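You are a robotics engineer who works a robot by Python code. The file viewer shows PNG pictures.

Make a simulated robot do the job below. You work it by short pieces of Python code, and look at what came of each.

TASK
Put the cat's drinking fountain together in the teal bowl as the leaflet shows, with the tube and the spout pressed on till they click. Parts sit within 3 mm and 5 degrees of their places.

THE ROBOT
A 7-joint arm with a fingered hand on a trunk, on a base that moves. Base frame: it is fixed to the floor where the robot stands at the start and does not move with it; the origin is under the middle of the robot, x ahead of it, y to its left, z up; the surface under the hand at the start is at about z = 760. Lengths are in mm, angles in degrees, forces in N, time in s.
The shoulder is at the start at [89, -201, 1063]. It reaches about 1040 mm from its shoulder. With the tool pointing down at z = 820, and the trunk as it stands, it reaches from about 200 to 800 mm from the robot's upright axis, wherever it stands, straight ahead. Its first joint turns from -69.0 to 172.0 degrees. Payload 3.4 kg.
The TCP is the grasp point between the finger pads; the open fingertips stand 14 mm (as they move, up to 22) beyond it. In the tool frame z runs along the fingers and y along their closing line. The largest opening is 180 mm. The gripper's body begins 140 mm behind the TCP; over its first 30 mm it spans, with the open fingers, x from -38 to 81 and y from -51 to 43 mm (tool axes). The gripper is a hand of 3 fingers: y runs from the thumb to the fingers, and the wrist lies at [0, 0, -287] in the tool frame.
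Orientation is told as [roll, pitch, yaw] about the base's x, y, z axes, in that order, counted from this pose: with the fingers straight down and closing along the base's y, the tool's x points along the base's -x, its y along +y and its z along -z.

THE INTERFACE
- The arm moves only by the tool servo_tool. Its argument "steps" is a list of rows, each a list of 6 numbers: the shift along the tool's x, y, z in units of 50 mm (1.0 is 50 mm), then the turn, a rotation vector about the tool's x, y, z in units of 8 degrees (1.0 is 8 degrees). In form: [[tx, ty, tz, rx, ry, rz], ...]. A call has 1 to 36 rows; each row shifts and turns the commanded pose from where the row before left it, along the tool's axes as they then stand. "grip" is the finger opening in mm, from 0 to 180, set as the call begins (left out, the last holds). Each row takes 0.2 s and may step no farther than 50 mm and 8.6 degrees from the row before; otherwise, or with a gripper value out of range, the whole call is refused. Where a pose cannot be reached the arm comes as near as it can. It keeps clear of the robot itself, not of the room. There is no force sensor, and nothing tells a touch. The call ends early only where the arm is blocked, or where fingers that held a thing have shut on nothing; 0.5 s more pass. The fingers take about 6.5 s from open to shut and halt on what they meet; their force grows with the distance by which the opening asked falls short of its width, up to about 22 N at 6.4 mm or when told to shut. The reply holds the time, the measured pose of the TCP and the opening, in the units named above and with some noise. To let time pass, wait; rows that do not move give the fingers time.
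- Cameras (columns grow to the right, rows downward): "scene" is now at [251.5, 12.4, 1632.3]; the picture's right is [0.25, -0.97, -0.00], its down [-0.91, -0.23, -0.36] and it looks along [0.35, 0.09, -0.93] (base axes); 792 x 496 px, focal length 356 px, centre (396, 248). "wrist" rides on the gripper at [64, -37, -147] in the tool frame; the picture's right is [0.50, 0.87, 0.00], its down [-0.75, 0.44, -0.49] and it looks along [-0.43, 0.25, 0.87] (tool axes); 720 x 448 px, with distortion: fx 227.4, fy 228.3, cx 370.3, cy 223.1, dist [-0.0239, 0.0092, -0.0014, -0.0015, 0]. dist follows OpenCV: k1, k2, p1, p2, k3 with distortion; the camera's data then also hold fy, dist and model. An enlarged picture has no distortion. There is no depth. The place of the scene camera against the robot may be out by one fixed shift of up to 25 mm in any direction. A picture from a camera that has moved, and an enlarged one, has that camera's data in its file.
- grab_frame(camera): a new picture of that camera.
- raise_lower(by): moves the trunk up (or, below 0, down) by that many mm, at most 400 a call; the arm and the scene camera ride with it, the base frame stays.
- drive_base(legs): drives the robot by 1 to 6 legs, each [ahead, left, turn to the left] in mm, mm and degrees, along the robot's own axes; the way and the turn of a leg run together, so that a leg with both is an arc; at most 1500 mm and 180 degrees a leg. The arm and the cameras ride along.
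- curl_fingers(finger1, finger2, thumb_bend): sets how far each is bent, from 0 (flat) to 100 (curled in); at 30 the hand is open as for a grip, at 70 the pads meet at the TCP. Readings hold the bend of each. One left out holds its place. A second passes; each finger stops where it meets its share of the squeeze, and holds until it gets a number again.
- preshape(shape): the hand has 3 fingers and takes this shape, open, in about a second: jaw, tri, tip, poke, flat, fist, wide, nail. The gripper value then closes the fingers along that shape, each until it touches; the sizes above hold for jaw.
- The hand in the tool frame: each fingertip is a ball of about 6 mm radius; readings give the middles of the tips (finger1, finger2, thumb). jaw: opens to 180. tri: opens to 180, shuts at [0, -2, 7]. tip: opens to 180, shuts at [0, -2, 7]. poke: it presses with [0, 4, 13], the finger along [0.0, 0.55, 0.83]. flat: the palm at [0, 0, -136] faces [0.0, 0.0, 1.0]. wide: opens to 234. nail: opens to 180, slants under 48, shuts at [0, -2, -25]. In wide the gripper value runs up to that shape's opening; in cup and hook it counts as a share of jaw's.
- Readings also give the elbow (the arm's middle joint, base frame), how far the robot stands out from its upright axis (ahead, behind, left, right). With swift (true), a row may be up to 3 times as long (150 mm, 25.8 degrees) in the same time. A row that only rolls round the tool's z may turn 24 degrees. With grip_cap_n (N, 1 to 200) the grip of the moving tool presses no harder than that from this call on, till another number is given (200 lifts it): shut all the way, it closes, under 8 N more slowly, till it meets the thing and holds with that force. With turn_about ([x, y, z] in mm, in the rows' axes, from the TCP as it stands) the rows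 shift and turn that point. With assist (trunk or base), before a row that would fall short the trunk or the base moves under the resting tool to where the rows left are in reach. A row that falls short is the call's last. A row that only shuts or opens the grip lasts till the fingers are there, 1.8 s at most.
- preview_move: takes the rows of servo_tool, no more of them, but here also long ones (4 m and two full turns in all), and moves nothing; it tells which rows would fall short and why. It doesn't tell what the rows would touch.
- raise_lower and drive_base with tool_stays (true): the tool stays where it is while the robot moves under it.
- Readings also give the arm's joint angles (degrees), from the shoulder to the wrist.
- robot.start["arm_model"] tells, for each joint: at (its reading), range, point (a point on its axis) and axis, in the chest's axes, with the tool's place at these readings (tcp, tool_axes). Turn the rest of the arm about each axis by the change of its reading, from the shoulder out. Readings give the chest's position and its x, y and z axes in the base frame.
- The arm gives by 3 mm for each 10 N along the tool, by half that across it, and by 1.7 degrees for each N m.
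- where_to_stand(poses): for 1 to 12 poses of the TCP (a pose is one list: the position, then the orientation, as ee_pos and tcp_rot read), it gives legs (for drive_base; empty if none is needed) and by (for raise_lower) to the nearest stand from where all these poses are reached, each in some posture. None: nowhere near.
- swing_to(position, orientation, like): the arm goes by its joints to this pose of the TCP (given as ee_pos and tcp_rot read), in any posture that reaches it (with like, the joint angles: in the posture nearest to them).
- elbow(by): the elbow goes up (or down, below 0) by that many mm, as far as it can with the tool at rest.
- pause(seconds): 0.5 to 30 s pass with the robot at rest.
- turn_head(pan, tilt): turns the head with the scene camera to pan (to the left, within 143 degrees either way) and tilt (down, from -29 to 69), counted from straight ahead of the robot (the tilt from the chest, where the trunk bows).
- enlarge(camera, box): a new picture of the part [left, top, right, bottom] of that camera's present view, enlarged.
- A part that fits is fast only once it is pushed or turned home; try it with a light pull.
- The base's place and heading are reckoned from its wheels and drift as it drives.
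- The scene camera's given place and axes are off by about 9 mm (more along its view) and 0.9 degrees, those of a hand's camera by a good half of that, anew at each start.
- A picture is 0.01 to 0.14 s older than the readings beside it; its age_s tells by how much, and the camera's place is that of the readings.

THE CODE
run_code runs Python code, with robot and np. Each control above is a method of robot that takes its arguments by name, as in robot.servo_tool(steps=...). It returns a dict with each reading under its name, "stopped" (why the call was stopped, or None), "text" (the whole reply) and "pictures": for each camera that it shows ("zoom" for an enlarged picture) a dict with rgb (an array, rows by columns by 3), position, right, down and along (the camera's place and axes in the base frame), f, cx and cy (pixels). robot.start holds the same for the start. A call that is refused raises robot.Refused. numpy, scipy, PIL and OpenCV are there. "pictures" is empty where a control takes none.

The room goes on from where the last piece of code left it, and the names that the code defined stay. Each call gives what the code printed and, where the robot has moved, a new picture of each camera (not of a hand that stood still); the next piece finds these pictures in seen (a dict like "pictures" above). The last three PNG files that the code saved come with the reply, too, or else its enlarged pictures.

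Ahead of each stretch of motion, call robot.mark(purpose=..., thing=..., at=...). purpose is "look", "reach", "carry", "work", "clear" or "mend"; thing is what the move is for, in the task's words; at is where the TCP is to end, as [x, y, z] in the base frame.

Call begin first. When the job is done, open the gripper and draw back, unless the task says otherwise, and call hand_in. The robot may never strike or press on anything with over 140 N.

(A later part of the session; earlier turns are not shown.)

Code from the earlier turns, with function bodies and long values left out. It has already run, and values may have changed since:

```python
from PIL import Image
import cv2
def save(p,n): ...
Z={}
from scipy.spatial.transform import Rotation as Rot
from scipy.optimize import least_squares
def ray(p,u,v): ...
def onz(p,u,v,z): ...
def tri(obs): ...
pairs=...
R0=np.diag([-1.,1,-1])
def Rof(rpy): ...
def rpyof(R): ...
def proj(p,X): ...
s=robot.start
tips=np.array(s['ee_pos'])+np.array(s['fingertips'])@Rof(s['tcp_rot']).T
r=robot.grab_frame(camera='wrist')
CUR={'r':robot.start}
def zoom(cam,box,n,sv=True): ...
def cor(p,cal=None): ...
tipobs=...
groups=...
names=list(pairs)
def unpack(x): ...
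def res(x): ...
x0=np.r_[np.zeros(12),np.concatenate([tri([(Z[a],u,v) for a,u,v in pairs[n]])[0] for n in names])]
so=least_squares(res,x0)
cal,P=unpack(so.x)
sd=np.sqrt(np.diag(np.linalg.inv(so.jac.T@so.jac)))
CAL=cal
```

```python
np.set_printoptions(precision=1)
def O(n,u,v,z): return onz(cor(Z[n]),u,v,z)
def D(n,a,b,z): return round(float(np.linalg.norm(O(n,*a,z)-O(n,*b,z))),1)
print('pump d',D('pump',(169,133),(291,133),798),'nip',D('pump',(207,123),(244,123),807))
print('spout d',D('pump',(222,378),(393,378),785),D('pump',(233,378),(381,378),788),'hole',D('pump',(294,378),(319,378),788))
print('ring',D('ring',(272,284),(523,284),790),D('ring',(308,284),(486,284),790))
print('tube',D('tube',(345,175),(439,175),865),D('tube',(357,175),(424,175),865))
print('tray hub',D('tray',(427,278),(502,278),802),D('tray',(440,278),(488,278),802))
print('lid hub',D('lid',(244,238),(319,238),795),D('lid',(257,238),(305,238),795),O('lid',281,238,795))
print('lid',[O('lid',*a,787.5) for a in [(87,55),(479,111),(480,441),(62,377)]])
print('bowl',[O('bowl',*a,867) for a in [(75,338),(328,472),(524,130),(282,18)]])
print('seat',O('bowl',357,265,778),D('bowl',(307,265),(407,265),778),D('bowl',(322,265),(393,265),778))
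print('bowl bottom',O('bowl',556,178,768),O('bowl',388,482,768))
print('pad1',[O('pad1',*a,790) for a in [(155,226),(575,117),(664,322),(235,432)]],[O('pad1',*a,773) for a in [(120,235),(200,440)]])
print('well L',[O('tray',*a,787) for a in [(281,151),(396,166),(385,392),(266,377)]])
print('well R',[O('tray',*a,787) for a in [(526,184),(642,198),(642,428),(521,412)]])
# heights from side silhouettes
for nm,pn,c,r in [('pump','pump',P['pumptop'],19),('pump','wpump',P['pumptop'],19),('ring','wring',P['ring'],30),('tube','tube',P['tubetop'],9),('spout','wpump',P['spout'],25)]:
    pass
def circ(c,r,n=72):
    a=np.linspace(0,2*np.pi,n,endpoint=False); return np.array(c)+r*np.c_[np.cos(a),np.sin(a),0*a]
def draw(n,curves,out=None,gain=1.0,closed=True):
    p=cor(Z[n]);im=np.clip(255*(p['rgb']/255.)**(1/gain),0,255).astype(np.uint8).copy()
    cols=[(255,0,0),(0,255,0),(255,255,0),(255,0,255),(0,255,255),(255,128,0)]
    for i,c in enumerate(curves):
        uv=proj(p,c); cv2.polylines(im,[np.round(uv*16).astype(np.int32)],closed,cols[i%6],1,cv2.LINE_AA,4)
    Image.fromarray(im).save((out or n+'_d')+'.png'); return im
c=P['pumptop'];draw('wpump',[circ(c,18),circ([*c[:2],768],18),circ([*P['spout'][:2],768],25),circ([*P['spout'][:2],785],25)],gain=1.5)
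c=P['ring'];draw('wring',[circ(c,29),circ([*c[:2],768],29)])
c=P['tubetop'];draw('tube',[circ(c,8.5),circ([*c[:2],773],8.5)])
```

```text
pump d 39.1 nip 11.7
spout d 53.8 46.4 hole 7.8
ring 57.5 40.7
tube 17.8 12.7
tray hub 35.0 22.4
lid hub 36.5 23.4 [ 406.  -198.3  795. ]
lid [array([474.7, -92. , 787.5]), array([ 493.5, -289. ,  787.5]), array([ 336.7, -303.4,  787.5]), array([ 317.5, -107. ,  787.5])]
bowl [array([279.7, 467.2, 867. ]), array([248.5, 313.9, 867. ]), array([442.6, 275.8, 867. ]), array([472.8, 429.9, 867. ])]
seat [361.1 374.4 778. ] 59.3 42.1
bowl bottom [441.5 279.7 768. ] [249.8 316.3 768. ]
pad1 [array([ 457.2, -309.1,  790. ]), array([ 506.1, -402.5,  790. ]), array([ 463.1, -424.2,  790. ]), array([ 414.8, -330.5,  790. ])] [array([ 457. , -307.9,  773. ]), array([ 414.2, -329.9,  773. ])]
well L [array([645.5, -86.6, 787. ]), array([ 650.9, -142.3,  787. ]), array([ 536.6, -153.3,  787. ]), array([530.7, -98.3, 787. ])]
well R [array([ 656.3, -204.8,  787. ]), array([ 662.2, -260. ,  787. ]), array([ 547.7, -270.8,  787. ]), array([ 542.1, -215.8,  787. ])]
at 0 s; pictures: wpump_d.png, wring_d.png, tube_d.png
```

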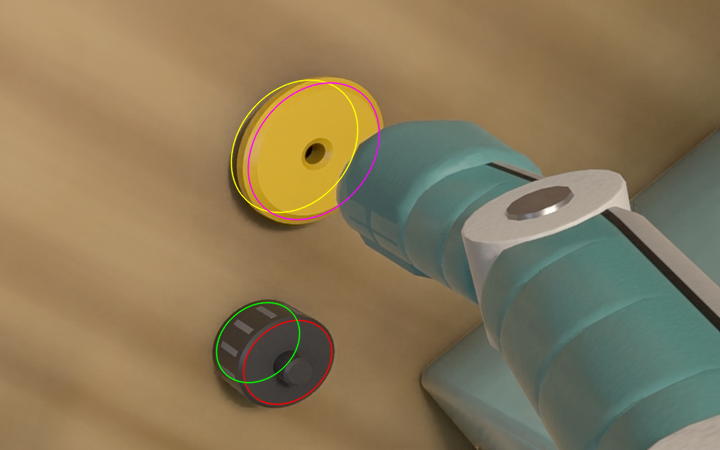

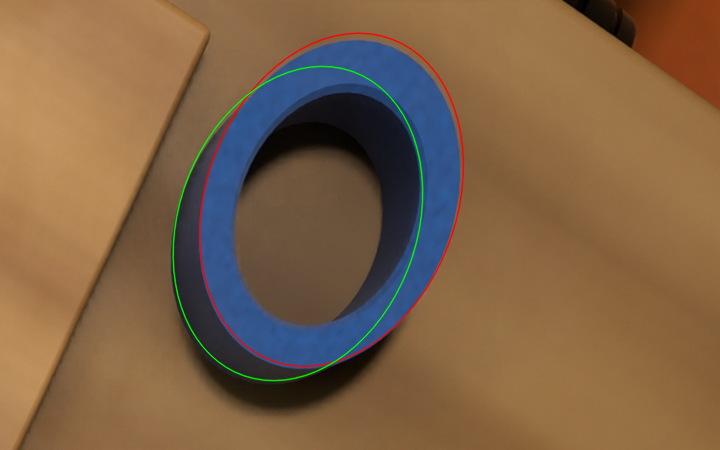

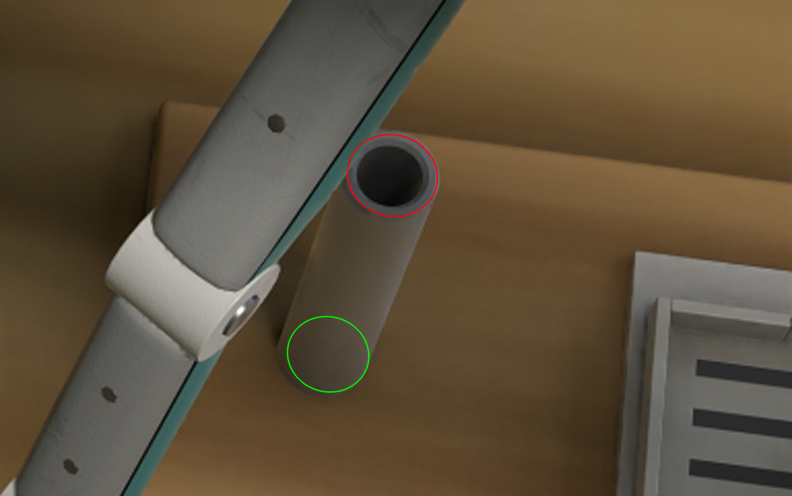

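```python
from scipy.spatial.transform import Slerp
CMD={'p':np.array(robot.start['ee_pos'],float),'R':Rof([0,0,0])}
LOG=[]
def upd(r,show=True):
    CUR['r']=r;LOG.append((CMD['p'].copy(),CMD['R'].copy(),r))
    if show:
        print('t',r['clock'],'stopped',r['stopped'],'pos',r['ee_pos'],'rot',r['tcp_rot'],'cmd',CMD['p'],rpyof(CMD['R']),'open',r['opening'])
        print('  tips',r['fingertips'],'bend',r['bend'],'J',r['joint angles'],'chest',r['chest position'],'base',r['robot x, y, heading'])
    return r
def asR(o): return o if np.shape(o)==(3,3) else Rof([0,0,o] if np.isscalar(o) else o)
def plan(wps,v=35,vend=None,vstart=None,blend=40,acc=12,w=7.5,p0=None,Rs=None):
    # wps: list of (pos, orientation); rounded corners, eased speed; gives poses per row
    P=[np.array(CMD['p'] if p0 is None else p0,float)]+[np.array(a,float) for a,_ in wps]
    RR=[CMD['R'] if Rs is None else Rs]+[asR(o) for _,o in wps]
    pts=[P[0]];us=[0.]
    def line(a,b,ua,ub):
        for t in np.linspace(0,1,200)[1:]: pts.append(a+(b-a)*t);us.append(ua+(ub-ua)*t)
    for i in range(1,len(P)):
        if i<len(P)-1:
            l0=np.linalg.norm(P[i]-P[i-1]);l1=np.linalg.norm(P[i+1]-P[i]);b0=min(blend/l0,.5);b1=min(blend/l1,.5)
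            a=P[i]+(P[i-1]-P[i])*b0;b=P[i]+(P[i+1]-P[i])*b1
            line(pts[-1],a,us[-1],i-b0)
            for t in np.linspace(0,1,100)[1:]:
                pts.append((1-t)**2*a+2*t*(1-t)*P[i]+t*t*b);us.append((1-t)**2*(i-b0)+2*t*(1-t)*i+t*t*(i+b1))
        else: line(pts[-1],P[i],us[-1],i)
    pts=np.array(pts);us=np.clip(np.array(us),0,len(P)-1)
    sl=Slerp(np.arange(len(P)),Rot.from_matrix(np.array(RR)));Q=sl(us)
    ds=np.maximum(np.linalg.norm(np.diff(pts,axis=0),axis=1),np.degrees((Q[:-1].inv()*Q[1:]).magnitude())*v/w)+1e-9
    S=np.r_[0,np.cumsum(ds)];Sm=(S[1:]+S[:-1])/2
    vv=np.minimum(v,np.minimum(np.sqrt((vstart or 1)**2+2*acc*Sm),np.sqrt((vend or 1)**2+2*acc*(S[-1]-Sm))))
    T=np.r_[0,np.cumsum(ds/vv)];n=max(1,int(np.ceil(T[-1])));tt=np.linspace(0,T[-1],n+1)
    pp=np.c_[[np.interp(tt,T,pts[:,k]) for k in range(3)]].T;Rr=sl(np.interp(tt,T,us)).as_matrix()
    rows=[[float(q) for q in np.r_[Rr[i].T@(pp[i+1]-pp[i])/50,np.degrees(Rot.from_matrix(Rr[i].T@Rr[i+1]).as_rotvec())/8]] for i in range(n)]
    return rows,pp,Rr
def go(wps,grip=None,cap=None,show=True,**k):
    rows,pp,Rr=plan(wps,**k); assert len(rows)<=36,len(rows)
    kw={}
    if grip is not None: kw['grip']=grip
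    if cap is not None: kw['grip_cap_n']=cap
    r=robot.servo_tool(steps=rows,**kw);CMD['p']=pp[-1];CMD['R']=Rr[-1]
    if r['stopped']: print(r['text'])
    return upd(r,show)
def grip(g,cap=None,n=1):
    kw={} if cap is None else {'grip_cap_n':cap}
    return upd(robot.servo_tool(steps=[[0]*6]*n,grip=g,**kw))
def preview(wps):
    p=CMD['p'];R=CMD['R'];rows=[]
    for a,o in wps:
        a=np.array(a,float);R2=asR(o);rows.append([float(q) for q in np.r_[R.T@(a-p)/50,np.degrees(Rot.from_matrix(R.T@R2).as_rotvec())/8]]);p=a;R=R2
    print(robot.preview_move(steps=rows)['text'])
preview([([466,205,900],-40),([466,205,795],-40),([466,205,930],-40),([361,372,930],-70),([361,372,800],-70),([361,372,930],-70),([315,26,900],-60),([315,26,790],-60),([315,26,930],-60),([623,-24,930],-60),([623,-24,850],-60),([361,372,990],-60),([595,-178,950],0),([595,-178,800],0),([595,-178,900],0),([730,-400,900],0),([730,-400,790],0),([460,-366,900],0),([460,-366,790],0),([406,-198,800],0)])
```

```text
Traceback (most recent call last):
  File "code12", line 51, in <module>
    preview([([466,205,900],-40),([466,205,795],-40),([466,205,930],-40),([361,372,930],-70),([361,372,800],-70),([361,372,930],-70),([315,26,900],-60),([315,26,790],-60),([315,26,930],-60),([623,-24,930],-60),([623,-24,850],-60),([361,372,990],-60),([595,-178,950],0),([595,-178,800],0),([595,-178,900],0),([730,-400,900],0),([730,-400,790],0),([460,-366,900],0),([460,-366,790],0),([406,-198,800],0)])
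    ~~~~~~~^^^^^^^^^^^^^^^^^^^^^^^^^^^^^^^^^^^^^^^^^^^^^^^^^^^^^^^^^^^^^^^^^^^^^^^^^^^^^^^^^^^^^^^^^^^^^^^^^^^^^^^^^^^^^^^^^^^^^^^^^^^^^^^^^^^^^^^^^^^^^^^^^^^^^^^^^^^^^^^^^^^^^^^^^^^^^^^^^^^^^^^^^^^^^^^^^^^^^^^^^^^^^^^^^^^^^^^^^^^^^^^^^^^^^^^^^^^^^^^^^^^^^^^^^^^^^^^^^^^^^^^^^^^^^^^^^^^^^^^^^^^^^^^^^^^^^^^^^^^^^^^^^^^^^^^^^^^^^^^^^^^^^^^^^^^^^^^^^^^^^^^^^^^^^^^^^^^^^^^^^^^^^^^^^^^^^^^^^^^^^^^^^^^^^^^^
  File "code12", line 50, in preview
    print(robot.preview_move(steps=rows)['text'])
          ~~~~~~~~~~~~~~~~~~^^^^^^^^^^^^
Refused: row 18 goes too far
at 0 s; pictures: scene, wrist
```

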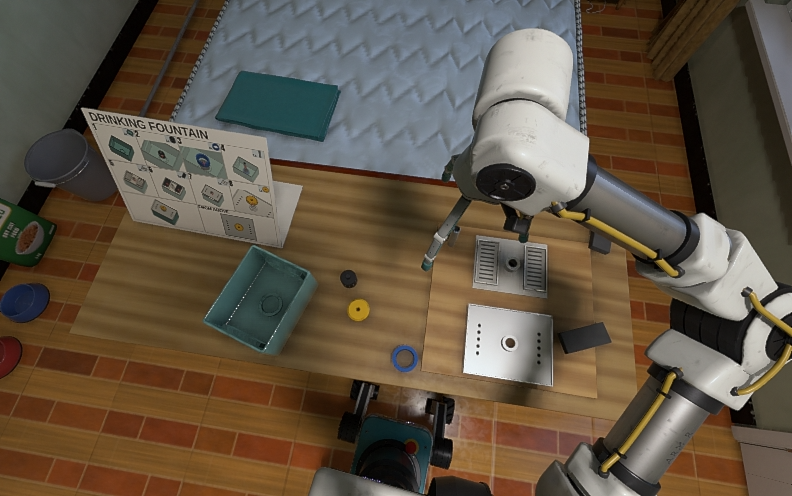

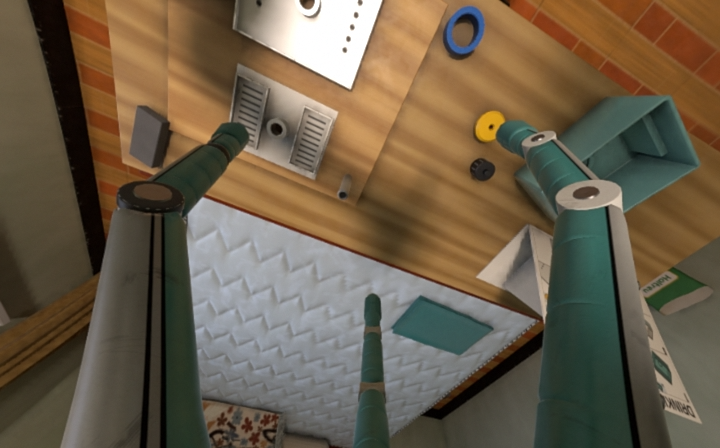

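```python
preview([([466,205,900],-40),([466,205,795],-40),([466,205,930],-40),([361,372,930],-70),([361,372,800],-70),([361,372,930],-70),([315,26,900],-60),([315,26,790],-60),([315,26,930],-60),([623,-24,930],-60),([623,-24,850],-60),([361,372,990],-60)])
preview([([595,-178,950],0),([595,-178,800],0),([595,-178,900],0),([730,-400,900],0),([730,-400,790],0),([460,-366,900],0),([460,-366,790],0),([406,-198,800],0)])
```

```text
would fall short: row 4, 5, 6, 8, 9, 12 (row 4: the arm would meet the robot's body; short by 31.0 mm and 5.0 degrees; no clear posture reaches the last pose from here; it does with the base 71.0 mm ahead and 71.0 to the left; it does with the tool turned by [13.0, 7.0, 0.0] degrees about the base axes; with assist the robot looks for a place from which the rows are in reach)
fingertips at the last pose, as now bent (base frame): [[359.0, 469.0, 985.0], [442.0, 326.0, 985.0], [276.0, 326.0, 985.0]]
would fall short: row 8 (row 8: joint 4 at its end (1 is at the shoulder); short by 94.0 mm and 0.0 degrees; another posture of the arm reaches the last pose; with assist the robot looks for a place from which the rows are in reach)
fingertips at the last pose, as now bent (base frame): [[321.0, -148.0, 795.0], [487.0, -148.0, 795.0], [404.0, -292.0, 795.0]]
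at 0 s; pictures: scene, wrist
```

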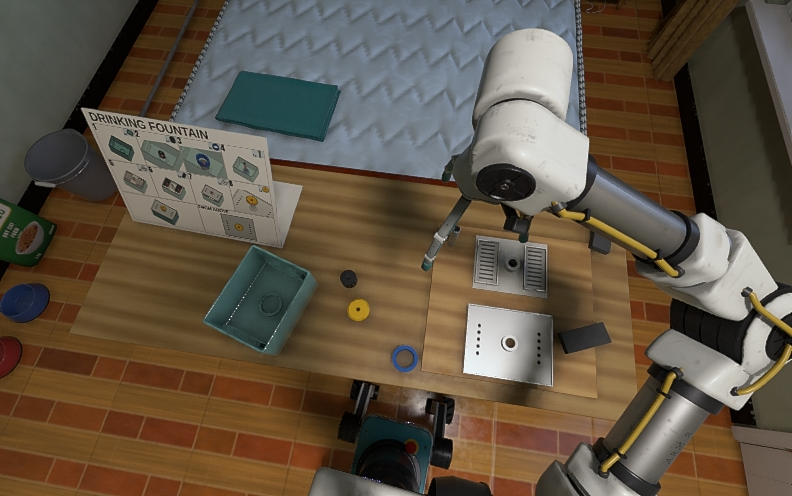

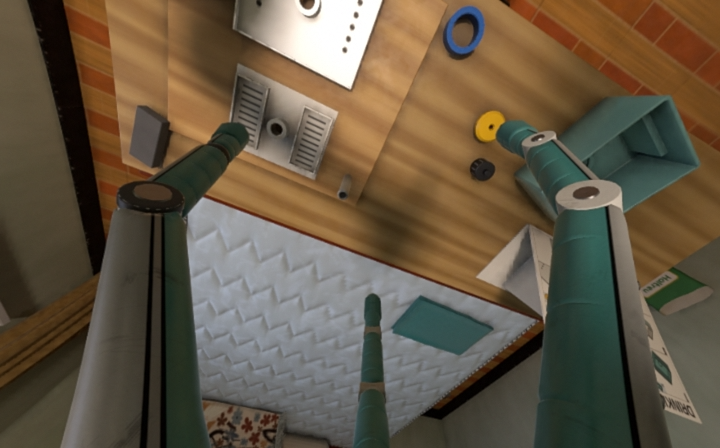

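```python
AM=robot.start['arm_model']
def fk(q):
    R=np.eye(3);t=np.zeros(3);pts=[]
    for a,p,q0,qi in zip(AM['axis'],AM['point'],AM['at'],q):
        p=np.array(p);pts.append(R@p+t)
        Ri=Rot.from_rotvec(np.array(a)/np.linalg.norm(a)*np.radians(qi-q0)).as_matrix()
        t=t+R@(p-Ri@p);R=R@Ri
    return R@np.array(AM['tcp'])+t,R@np.array(AM['tool_axes']).T,np.array(pts)
for j4 in (2,20,40,60,101,120,144):
    q=list(AM['at']);q[3]=j4;_,_,pts=fk(q);print(j4,np.linalg.norm(pts[5]-pts[1]))
allp=[[361,372,800,0,0,-60],[361,372,1000,0,0,-60],[466,205,795,0,0,-40],[315,26,790,0,0,-60],[315,26,900,0,0,-60],[623,-24,850,0,0,-60],[595,-178,800,0,0,0],[730,-400,790,0,0,0],[730,-400,900,0,0,0],[460,-366,790,0,0,0],[406,-198,800,0,0,0],[398,161,790,0,0,0]]
print(robot.where_to_stand(poses=allp)['text'])
print(robot.where_to_stand(poses=allp[:6])['text'])
print(robot.where_to_stand(poses=allp[:2])['text'])
zoom('scene',[290,350,520,496],'base')
```

```text
2 744.9956980003443
20 753.108731771463
40 740.4396658681592
60 705.3380321647376
101 568.5268245312486
120 479.47046778541545
144 348.8713147207794
legs: [[0.0, 0.0, 15.0]]
by: -100.0
legs: [[0.0, 75.0, 0.0]]
by: 0.0
legs: [[0.0, 75.0, 0.0]]
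by: 0.0
at 0 s; pictures: scene, wrist, base.png
```

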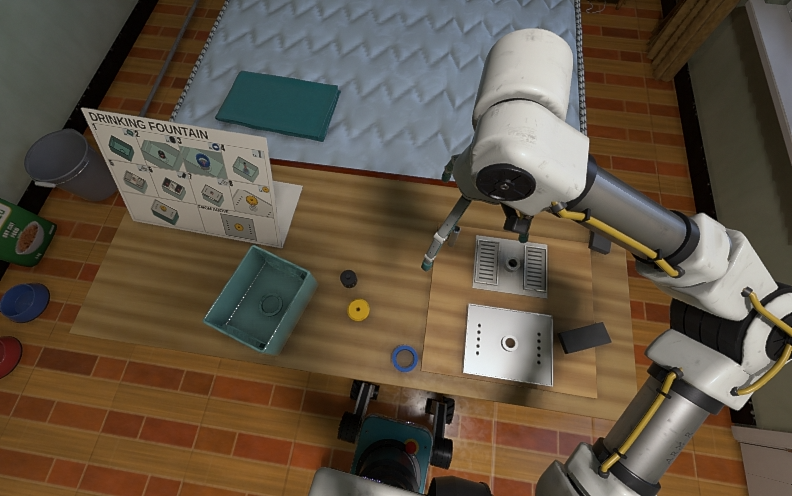

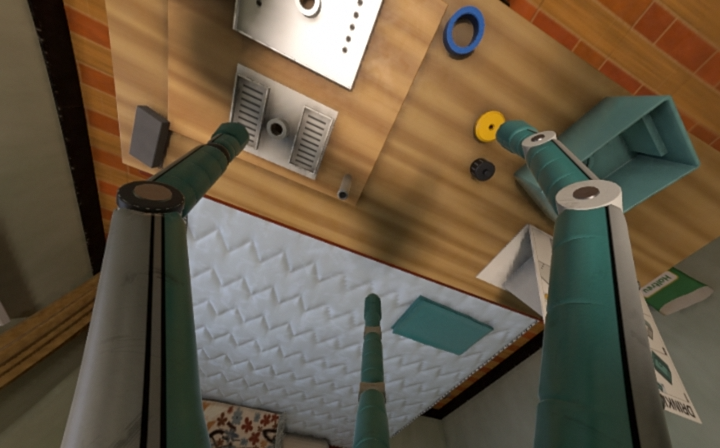

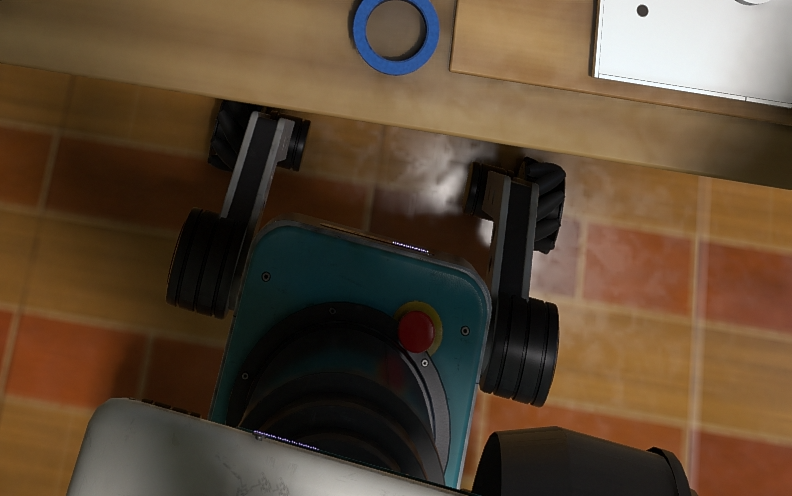

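```python
c2=np.array([O('wtray',*a,788) for a in [(75,174),(146,221),(113,338),(53,301)]]);print(c2,c2.mean(0))
for S in ([68,-183,1287],[58,-190,1287],[68,-183,1317]):
  print(S,{n:int(np.linalg.norm(np.array(p)+[0,0,287]-S)) for n,p in dict(ring=[315,26,790],ringup=[315,26,850],lid=[406,-198,800],lidup=[406,-198,870],pad2=[*c2.mean(0)[:2],790],bowl=[361,372,790],bowlup=[361,372,980],spout=[398,161,900]).items()})
```

```text
[[ 685.7 -410.7  788. ]
 [ 693.7 -366.1  788. ]
 [ 796.1 -379.4  788. ]
 [ 787.7 -420.4  788. ]] [ 740.8 -394.1  788. ]
[68, -183, 1287] {'ring': 385, 'ringup': 356, 'lid': 393, 'lidup': 362, 'pad2': 735, 'bowl': 661, 'bowlup': 627, 'spout': 487}
[58, -190, 1287] {'ring': 395, 'ringup': 367, 'lid': 401, 'lidup': 371, 'pad2': 742, 'bowl': 672, 'bowlup': 638, 'spout': 498}
[68, -183, 1317] {'ring': 402, 'ringup': 370, 'lid': 409, 'lidup': 374, 'pad2': 744, 'bowl': 671, 'bowlup': 629, 'spout': 494}
at 0 s; pictures: none, as the robot has not moved
```

```python
robot.mark(purpose='reach',thing='pump',at=[466,205,797])
r=upd(robot.raise_lower(by=220,tool_stays=True));print(r['text'])
def cam(c):
    p=robot.grab_frame(camera=c)['pictures'][c];p['cam']=c;p['t']=CUR['r']['clock'];return p
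def zat(c,X,half,n,sv=True,minw=None):
    p=cor(cam(c));H,W=p['rgb'].shape[:2];X=np.array(X,float)
    if (X-p['position'])@p['along']<20: return None
    u,v=proj(p,X)[0]
    if not(0<u<W and 0<v<H): return None
    hh=max(p['f']*half/((X-p['position'])@p['along']),H/14);hh=min(hh,H/2);hw=hh*W/H
    u=np.clip(u,hw,W-hw);v=np.clip(v,hh,H-hh)
    return zoom(c,[u-hw,v-hh,u+hw,v+hh],n,sv)
SP={'pump':([432,183,790],70),'ring':([315,10,785],50),'bowl':([361,372,830],135),'tray':([595,-178,780],100),'lid':([406,-198,785],110),'tube':([623,-24,830],60),'leaf':([600,407,768],120)}
def survey(tag,c='scene'):
    for n,(X,h) in SP.items(): zat(c,X,h,n+tag,False)
survey('_s1')
r=upd(robot.drive_base(legs=[[0,0,16]]));print(r['text'])
survey('_s2');survey('_w2','wrist')
for n in ('bowl_s2','pump_w2','bowl_w2'):
    if n in Z: save(Z[n],n+'.png')
```

```text
t 3.9 stopped None pos [524.4, -21.6, 1096.2] rot [0.2, 0.1, 0.1] cmd [ 524.5  -22.2 1096.8] [0. 0. 0.] open 180.2
  tips [[82.8, 48.2, 7.3], [-82.0, 48.0, 6.7], [0.2, -95.9, 7.2]] bend [30.0, 30.0, 30.0] J [98.7, 28.0, -83.8, 109.4, 99.7, -97.1, -7.7] chest [9.4, -3.9, 1286.2] base [1.9, 4.5, 0.1]
clock: 3.9
ee_pos: [524.4, -21.6, 1096.2]
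tcp_rot: [0.2, 0.1, 0.1]
opening: 180.2
shape: jaw
bend: [30.0, 30.0, 30.0]
fingertips: [[82.8, 48.2, 7.3], [-82.0, 48.0, 6.7], [0.2, -95.9, 7.2]]
joint angles: [98.7, 28.0, -83.8, 109.4, 99.7, -97.1, -7.7]
elbow: [377.5, -352.4, 1338.2]
trunk travel left (down, up): [-394.0, 149.0]
robot x, y, heading: [1.9, 4.5, 0.1]
stands out: [616.0, 255.0, 237.0, 424.0]
chest position: [9.4, -3.9, 1286.2]
chest axes: [[0.9998, 0.0001, -0.0206], [0.0, 1.0, 0.003], [0.0206, -0.003, 0.9998]]
head pan, tilt: [14.2, 68.8]
t 5.4 stopped None pos [510.5, 121.1, 1097.6] rot [0.1, 0.1, 15.7] cmd [ 524.5  -22.2 1096.8] [0. 0. 0.] open 180.2
  tips [[82.8, 48.2, 7.3], [-82.0, 48.0, 6.7], [0.2, -95.9, 7.2]] bend [30.0, 30.0, 30.0] J [98.8, 28.1, -83.7, 109.5, 99.8, -97.1, -7.7] chest [12.0, -2.3, 1286.6] base [-3.1, -0.7, 15.6]
clock: 5.4
ee_pos: [510.5, 121.1, 1097.6]
tcp_rot: [0.1, 0.1, 15.7]
opening: 180.2
shape: jaw
bend: [30.0, 30.0, 30.0]
fingertips: [[82.8, 48.2, 7.3], [-82.0, 48.0, 6.7], [0.2, -95.9, 7.2]]
joint angles: [98.8, 28.1, -83.7, 109.5, 99.8, -97.1, -7.7]
elbow: [460.1, -241.9, 1337.8]
trunk travel left (down, up): [-392.0, 150.0]
robot x, y, heading: [-3.1, -0.7, 15.6]
stands out: [616.0, 289.0, 270.0, 425.0]
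chest position: [12.0, -2.3, 1286.6]
chest axes: [[0.9624, 0.2707, -0.0206], [-0.2707, 0.9627, 0.0031], [0.0207, 0.0026, 0.9998]]
head pan, tilt: [14.2, 68.8]
at 5 s; pictures: scene, wrist, bowl_s2.png, pump_w2.png, bowl_w2.png
```

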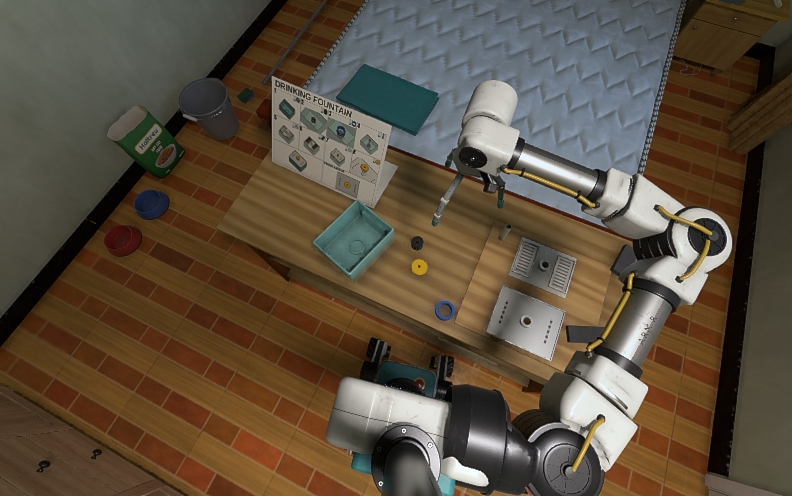

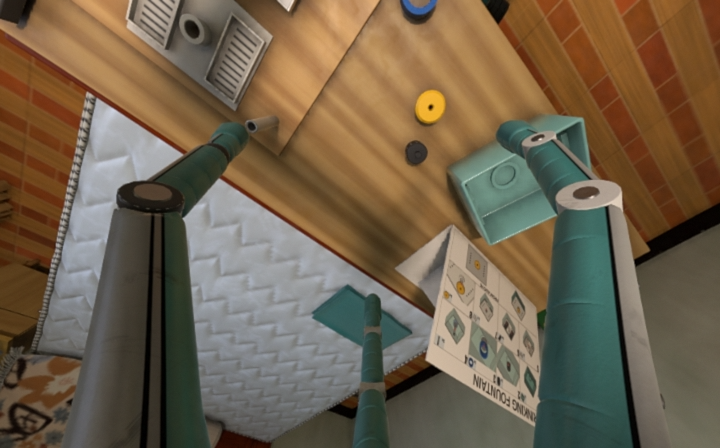

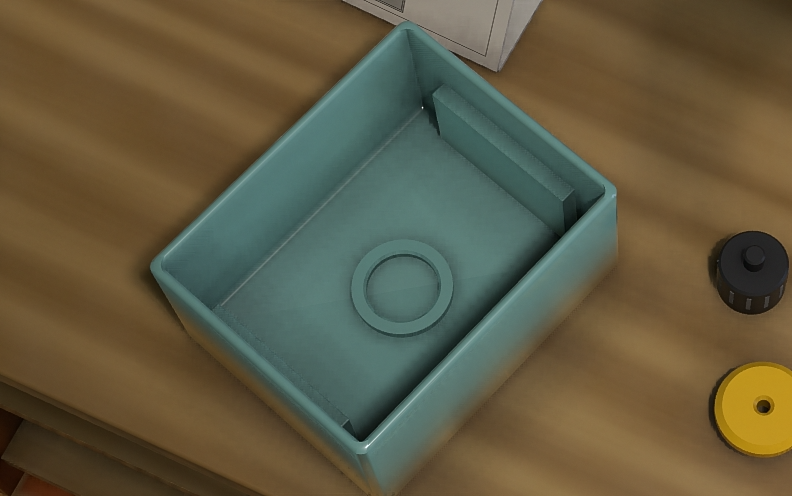

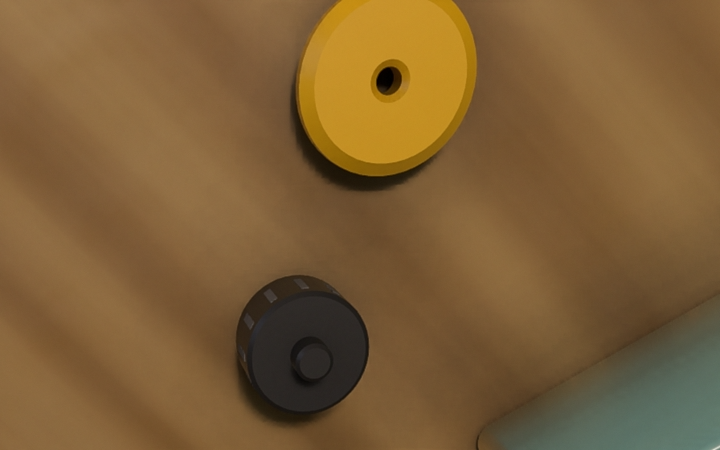

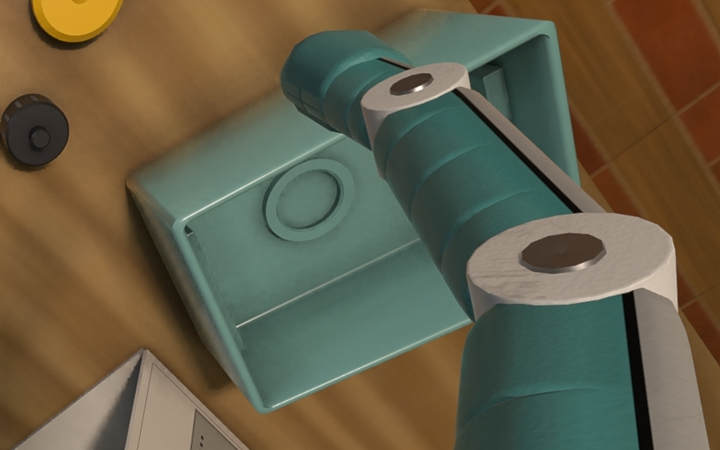

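```python
CMD['p']=np.array(CUR['r']['ee_pos'],float);CMD['R']=Rof(CUR['r']['tcp_rot'])
preview([([466,205,900],-40),([466,205,795],-40),([466,205,930],-40),([361,372,930],-70),([361,372,800],-70),([361,372,930],-70),([315,26,850],-60),([315,26,790],-60),([315,26,850],-60),([623,-24,930],-60),([623,-24,850],-60),([361,372,990],-60)])
preview([([595,-178,950],0),([595,-178,800],0),([595,-178,900],0),([740,-394,900],0),([740,-394,790],0),([460,-366,900],0),([460,-366,790],0),([406,-198,860],0),([406,-198,800],0),([406,-198,860],0),([450,0,920],0),([361,372,950],80)])
from scipy import ndimage as ndi
def ortho(n,c,half,s=8,ang=0):
    p=cor(Z[n]) if isinstance(n,str) else n;g=np.arange(-half*s,half*s+1)/s
    A,B=np.meshgrid(g,-g);ca,sa=np.cos(np.radians(ang)),np.sin(np.radians(ang))
    X=np.c_[c[0]+(A*ca-B*sa).ravel(),c[1]+(A*sa+B*ca).ravel(),np.full(A.size,c[2])]
    uv=proj(p,X).astype(np.float32)
    return cv2.remap(p['rgb'],uv[:,0].reshape(A.shape),uv[:,1].reshape(A.shape),cv2.INTER_CUBIC,borderMode=cv2.BORDER_REPLICATE)
def fitcirc(n,c,r,search=5,dr=0.6,s=8):
    half=int(r+search+4);im=ortho(n,c,half,s);f=ndi.gaussian_filter(np.log(im.astype(float)+15),(2,2,0))
    gy,gx=np.gradient(f,axis=(0,1));a=np.linspace(0,2*np.pi,72,endpoint=False);ca,sa=np.cos(a),np.sin(a)
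    def score(q):
        q=np.atleast_2d(q);u=(half+q[:,:1]+q[:,2:]*ca)*s;v=(half-q[:,1:2]-q[:,2:]*sa)*s;rad=0;tan=0
        for k in range(3):
            X=ndi.map_coordinates(gx[...,k],[v,u],order=1);Y=ndi.map_coordinates(gy[...,k],[v,u],order=1)
            rad=rad+(X*ca-Y*sa)**2;tan=tan+(X*sa+Y*ca)**2
        return (rad**.25*(rad/(rad+tan+1e-12))**4).mean(1)
    g=np.arange(-search,search+.01,.35);Q=np.array(np.meshgrid(g,g,r+np.linspace(-dr,dr,5))).reshape(3,-1).T;q=Q[np.argmax(score(Q))]
    g=np.arange(-.35,.36,.05);Q=q+np.array(np.meshgrid(g,g,g)).reshape(3,-1).T;sc=score(Q);q=Q[np.argmax(sc)]
    X=np.array([c[0]+q[0],c[1]+q[1],c[2]])
    vis=np.clip(255*(im/255.)**.65,0,255).astype(np.uint8)
    for t in a[::3]: cv2.circle(vis,(int(round((half+q[0]+q[2]*np.cos(t))*s)),int(round((half-q[1]-q[2]*np.sin(t))*s))),max(1,half//12),(255,0,0),-1)
    return X,q[2],vis
def sheet(items,out,w=200,cols=6):
    rows=int(np.ceil(len(items)/cols));S=np.zeros((rows*w,cols*w,3),np.uint8)
    for i,(t,im) in enumerate(items):
        im=cv2.resize(im,(w,w),interpolation=cv2.INTER_AREA).copy();cv2.putText(im,t,(2,12),0,.4,(255,255,0),1,cv2.LINE_AA);S[i//cols*w:i//cols*w+w,i%cols*w:i%cols*w+w]=im
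    Image.fromarray(S).save(out+'.png')
P['seat']=np.array([361.1,374.4,778.]);P['lidhub']=np.array([406,-198.3,795.])
RAD={'spout':23.2,'pumptop':18.7,'ring':28.5,'seat':29.6,'tubetop':6.4,'traytop':11.2,'lidhub':11.7,'h1':4,'h5':4}
OBS={}
for k,l in pairs.items():
    for n,u,v in l: OBS[(k,n)]=(u,v,4 if k[:2] in('tw','bo','pa') else 1.5)
def auto(lst,out='fit',search=6):
    it=[]
    for k,n in lst:
        if n not in Z: continue
        X,r,vis=fitcirc(n,P[k],RAD[k],search);u,v=proj(cor(Z[n]),X)[0];OBS[(k,n)]=(u,v,1.0);it.append((k+' '+n,vis));print(k,n,(X-P[k])[:2],round(r,2))
    sheet(it,out)
auto([('spout',n) for n in('pump','wpump','pump_s1','pump_s2','pump_w2')]+[('pumptop',n) for n in('pump','wpump','pump_s1','pump_s2','pump_w2')]+[('ring',n) for n in('ring','wring','ring_s1','ring_s2')]+[('seat',n) for n in('bowl','bowl_s1','bowl_s2','bowl_w2')]+[('tubetop',n) for n in('tube','wtray','tube_s1','tube_s2','tube_w2')]+[('traytop',n) for n in('tray','wtray','tray_s1','tray_s2','tray_w2')]+[(k,n) for k in('lidhub','h1') for n in('lid','lid_s1','lid_s2')],search=8)
```

```text
every row is in reach
fingertips at the last pose, as now bent (base frame): [[359.0, 468.0, 984.0], [442.0, 324.0, 984.0], [276.0, 324.0, 984.0]]
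every row is in reach
fingertips at the last pose, as now bent (base frame): [[298.0, 299.0, 944.0], [327.0, 462.0, 943.0], [454.0, 356.0, 944.0]]
spout pump [-0.1  0.2] 22.8
spout wpump [ 0.  -0.1] 22.85
spout pump_s1 [-2.2  3.2] 22.85
spout pump_s2 [-5.7 -0.8] 22.8
spout pump_w2 [ 1.6 -4.1] 22.85
pumptop pump [0.7 0.2] 18.95
pumptop wpump [-0.1  0.5] 18.8
pumptop pump_s1 [-1.6  3.2] 18.95
pumptop pump_s2 [-4.8 -1.5] 18.85
pumptop pump_w2 [ 1.7 -4.3] 19.0
ring ring [0.6 0.5] 28.75
ring wring [0.8 0.1] 28.75
ring ring_s1 [-1.9  3.5] 28.8
ring ring_s2 [-6.6  0.3] 28.8
seat bowl [-0.2  0.9] 28.9
seat bowl_s1 [-1.9  3.8] 28.95
seat bowl_s2 [-3.5 -0.2] 28.9
seat bowl_w2 [ 2.6 -2.6] 29.1
tubetop tube [-0.2  0.5] 6.2
tubetop wtray [-0.1 -0.5] 6.05
tubetop tube_s1 [-2.1  3.3] 6.15
tubetop tube_s2 [-7.8 -2.5] 6.1
tubetop tube_w2 [-0.1 -5.7] 6.2
traytop tray [-0.4  0.8] 10.4
traytop wtray [ 0.5 -0.3] 10.25
traytop tray_s1 [-3.2  2.8] 10.4
traytop tray_s2 [-8.4 -3.2] 12.0
traytop tray_w2 [-1.1 -2.7] 10.25
lidhub lid [0.1 0. ] 11.55
lidhub lid_s1 [-2.   2.6] 11.55
lidhub lid_s2 [-8.4 -1.2] 11.55
h1 lid [0.4 0.2] 3.85
h1 lid_s1 [-1.8  2.9] 3.8
h1 lid_s2 [-7.9 -1.2] 3.8
at 5 s; pictures: scene, wrist, fit.png
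```

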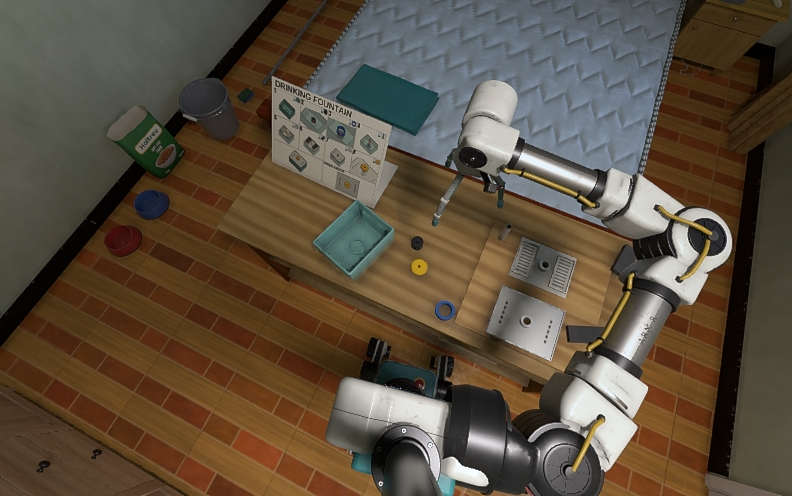

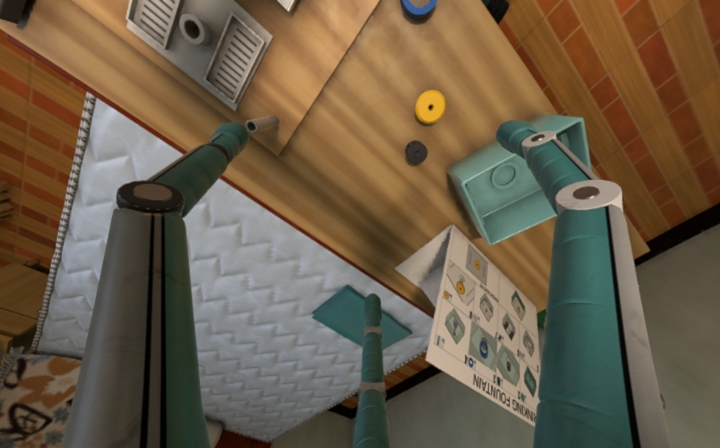

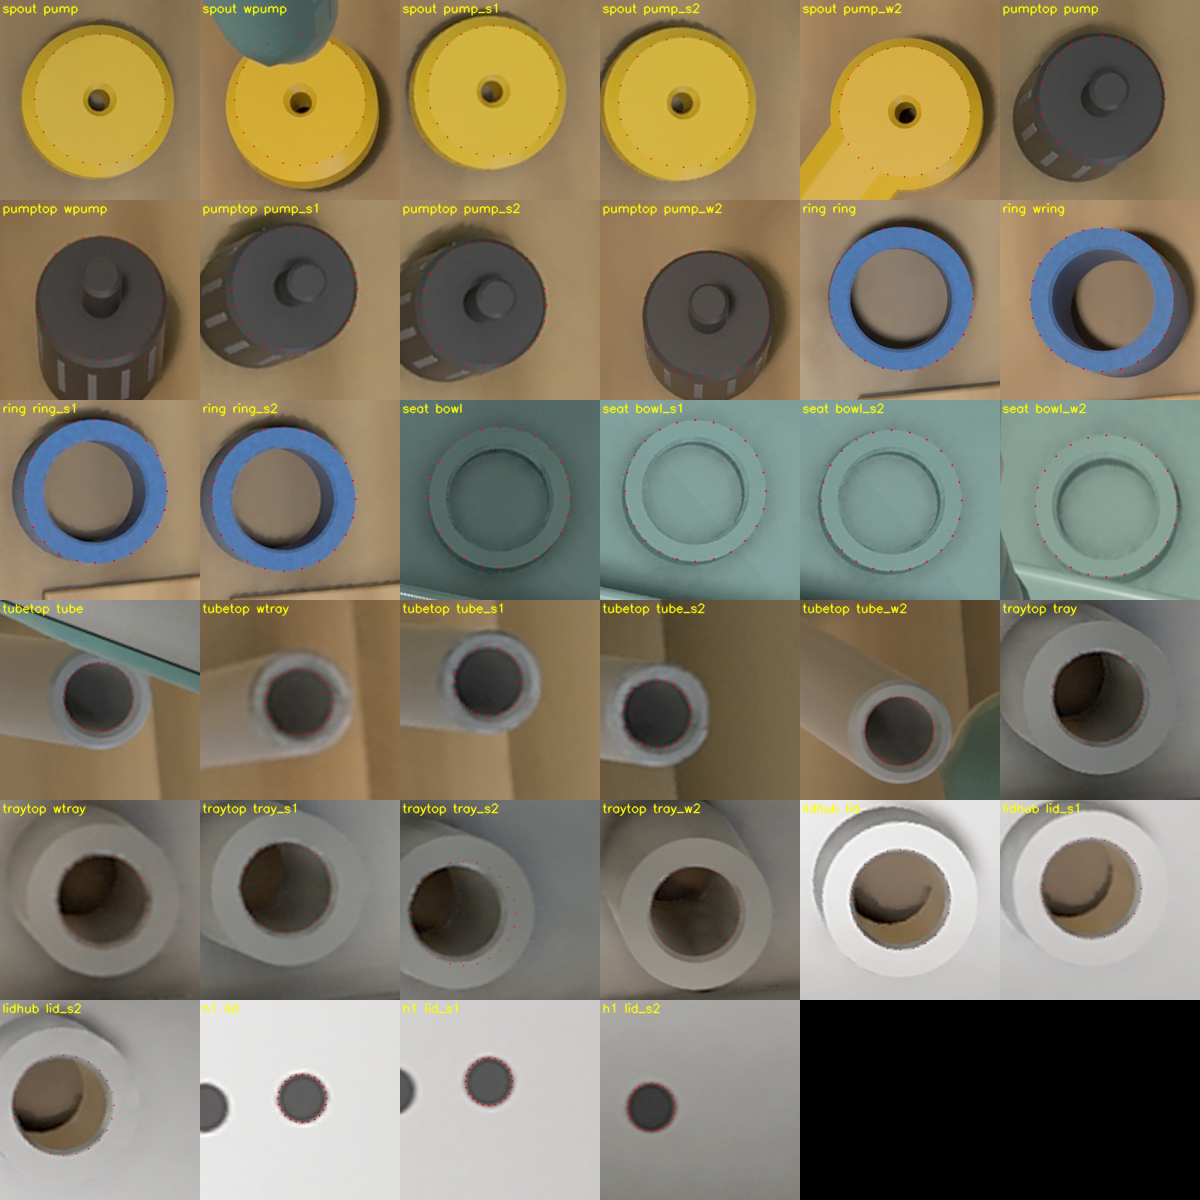

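```python
del OBS[('traytop','tray_s2')],OBS[('lidhub','lid_s2')]
RAD.update(spout=22.85,pumptop=18.9,ring=28.75,seat=28.95,tubetop=6.15,traytop=10.35,lidhub=11.55,h1=3.8,h5=3.8)
preview([([467,202,900],-101),([466,205,795],-101),([466,205,930],-101),([361,372,930],-101),([361,372,800],-101),([361,372,930],-101),([315,26,850],-101),([315,26,790],-101),([315,26,850],-101),([623,-24,930],-101),([623,-24,850],-101),([361,372,990],-101)])
robot.mark(purpose='reach',thing='pump',at=[467,202,797])
go([([467,202,905],-101)],grip=70)
survey('_w3','wrist');survey('_s3')
zat('wrist',P['pumptop'],40,'pumpc_w3');zat('wrist',P['spout'],40,'spout_w3');zat('scene',CMD['p'],100,'hand_s3')
```

```text
every row is in reach
fingertips at the last pose, as now bent (base frame): [[423.0, 445.0, 984.0], [391.0, 282.0, 984.0], [265.0, 391.0, 983.0]]
t 10.2 stopped None pos [466.4, 203.4, 905.3] rot [-0.3, -0.1, -100.9] cmd [467. 202. 905.] [   0.    0. -101.] open 69.9
  tips [[34.8, 20.2, 7.0], [-35.0, 20.4, 6.4], [0.3, -41.5, 6.5]] bend [55.0, 55.0, 54.0] J [84.0, 16.5, -96.0, 105.3, 81.5, -84.1, 116.2] chest [9.1, -0.4, 1284.3] base [-3.1, -0.6, 15.6]
at 10 s; pictures: scene, wrist, pumpc_w3.png, spout_w3.png, hand_s3.png
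```

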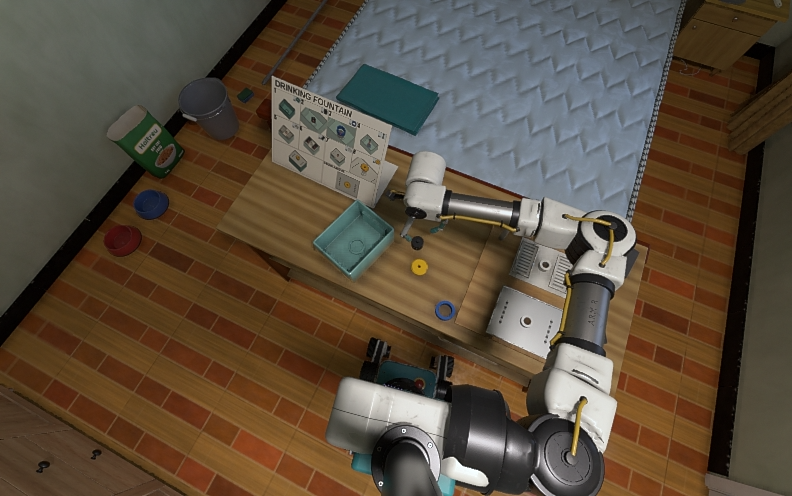

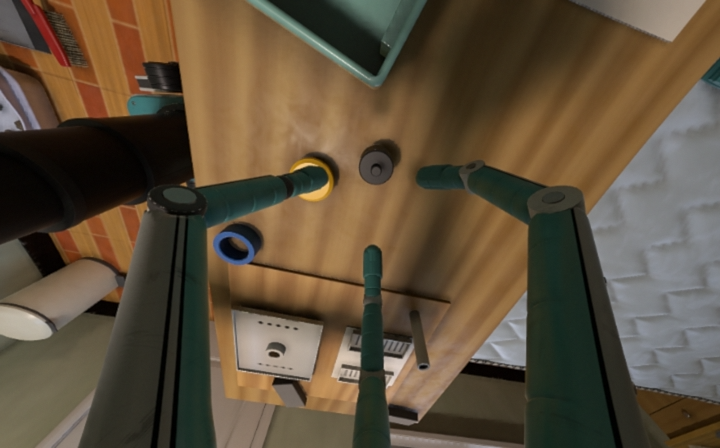

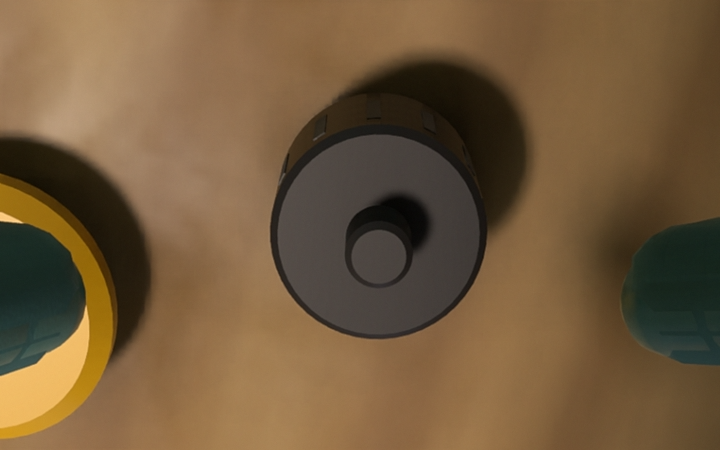

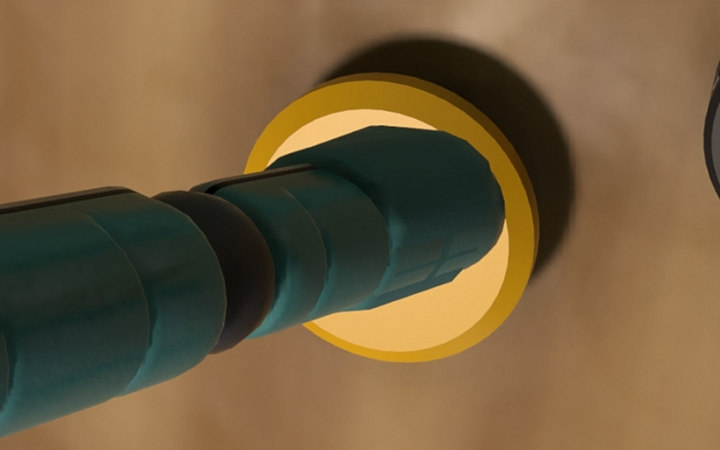

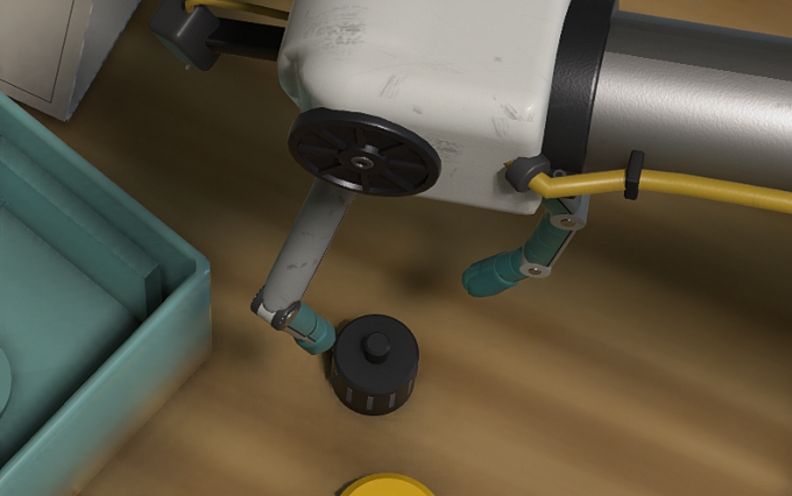

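```python
auto([('pumptop','pumpc_w3'),('spout','spout_w3'),('ring','ring_w3'),('tubetop','tube_w3'),('lidhub','lid_w3'),('pumptop','pump_s3'),('spout','pump_s3'),('ring','ring_s3'),('seat','bowl_s3'),('lidhub','lid_s3'),('traytop','tray_s3'),('traytop','tray_s2'),('lidhub','lid_s2')],search=12)
zoom('wrist',[400,120,610,250],'fing_w3');save(Z['lid_w3'],'lid_w3.png')
```

```text
pumptop pumpc_w3 [ 4.1 -1. ] 18.25
spout spout_w3 [ 4.1 -0.6] 22.7
ring ring_w3 [4.4 2.4] 28.4
tubetop tube_w3 [ 1.9 -3.1] 6.0
lidhub lid_w3 [-0.2 -4.1] 11.5
pumptop pump_s3 [-5.9 -1.2] 19.7
spout pump_s3 [-5.9 -0.8] 22.8
ring ring_s3 [-6.7  0.4] 28.8
seat bowl_s3 [-3.6 -0.2] 28.85
lidhub lid_s3 [-8.8 -1.2] 11.55
traytop tray_s3 [-10.2  -2.4] 10.45
traytop tray_s2 [-10.3  -2.6] 10.4
lidhub lid_s2 [-8.6 -1.2] 11.5
at 10 s; pictures: fit.png, fing_w3.png, lid_w3.png
```

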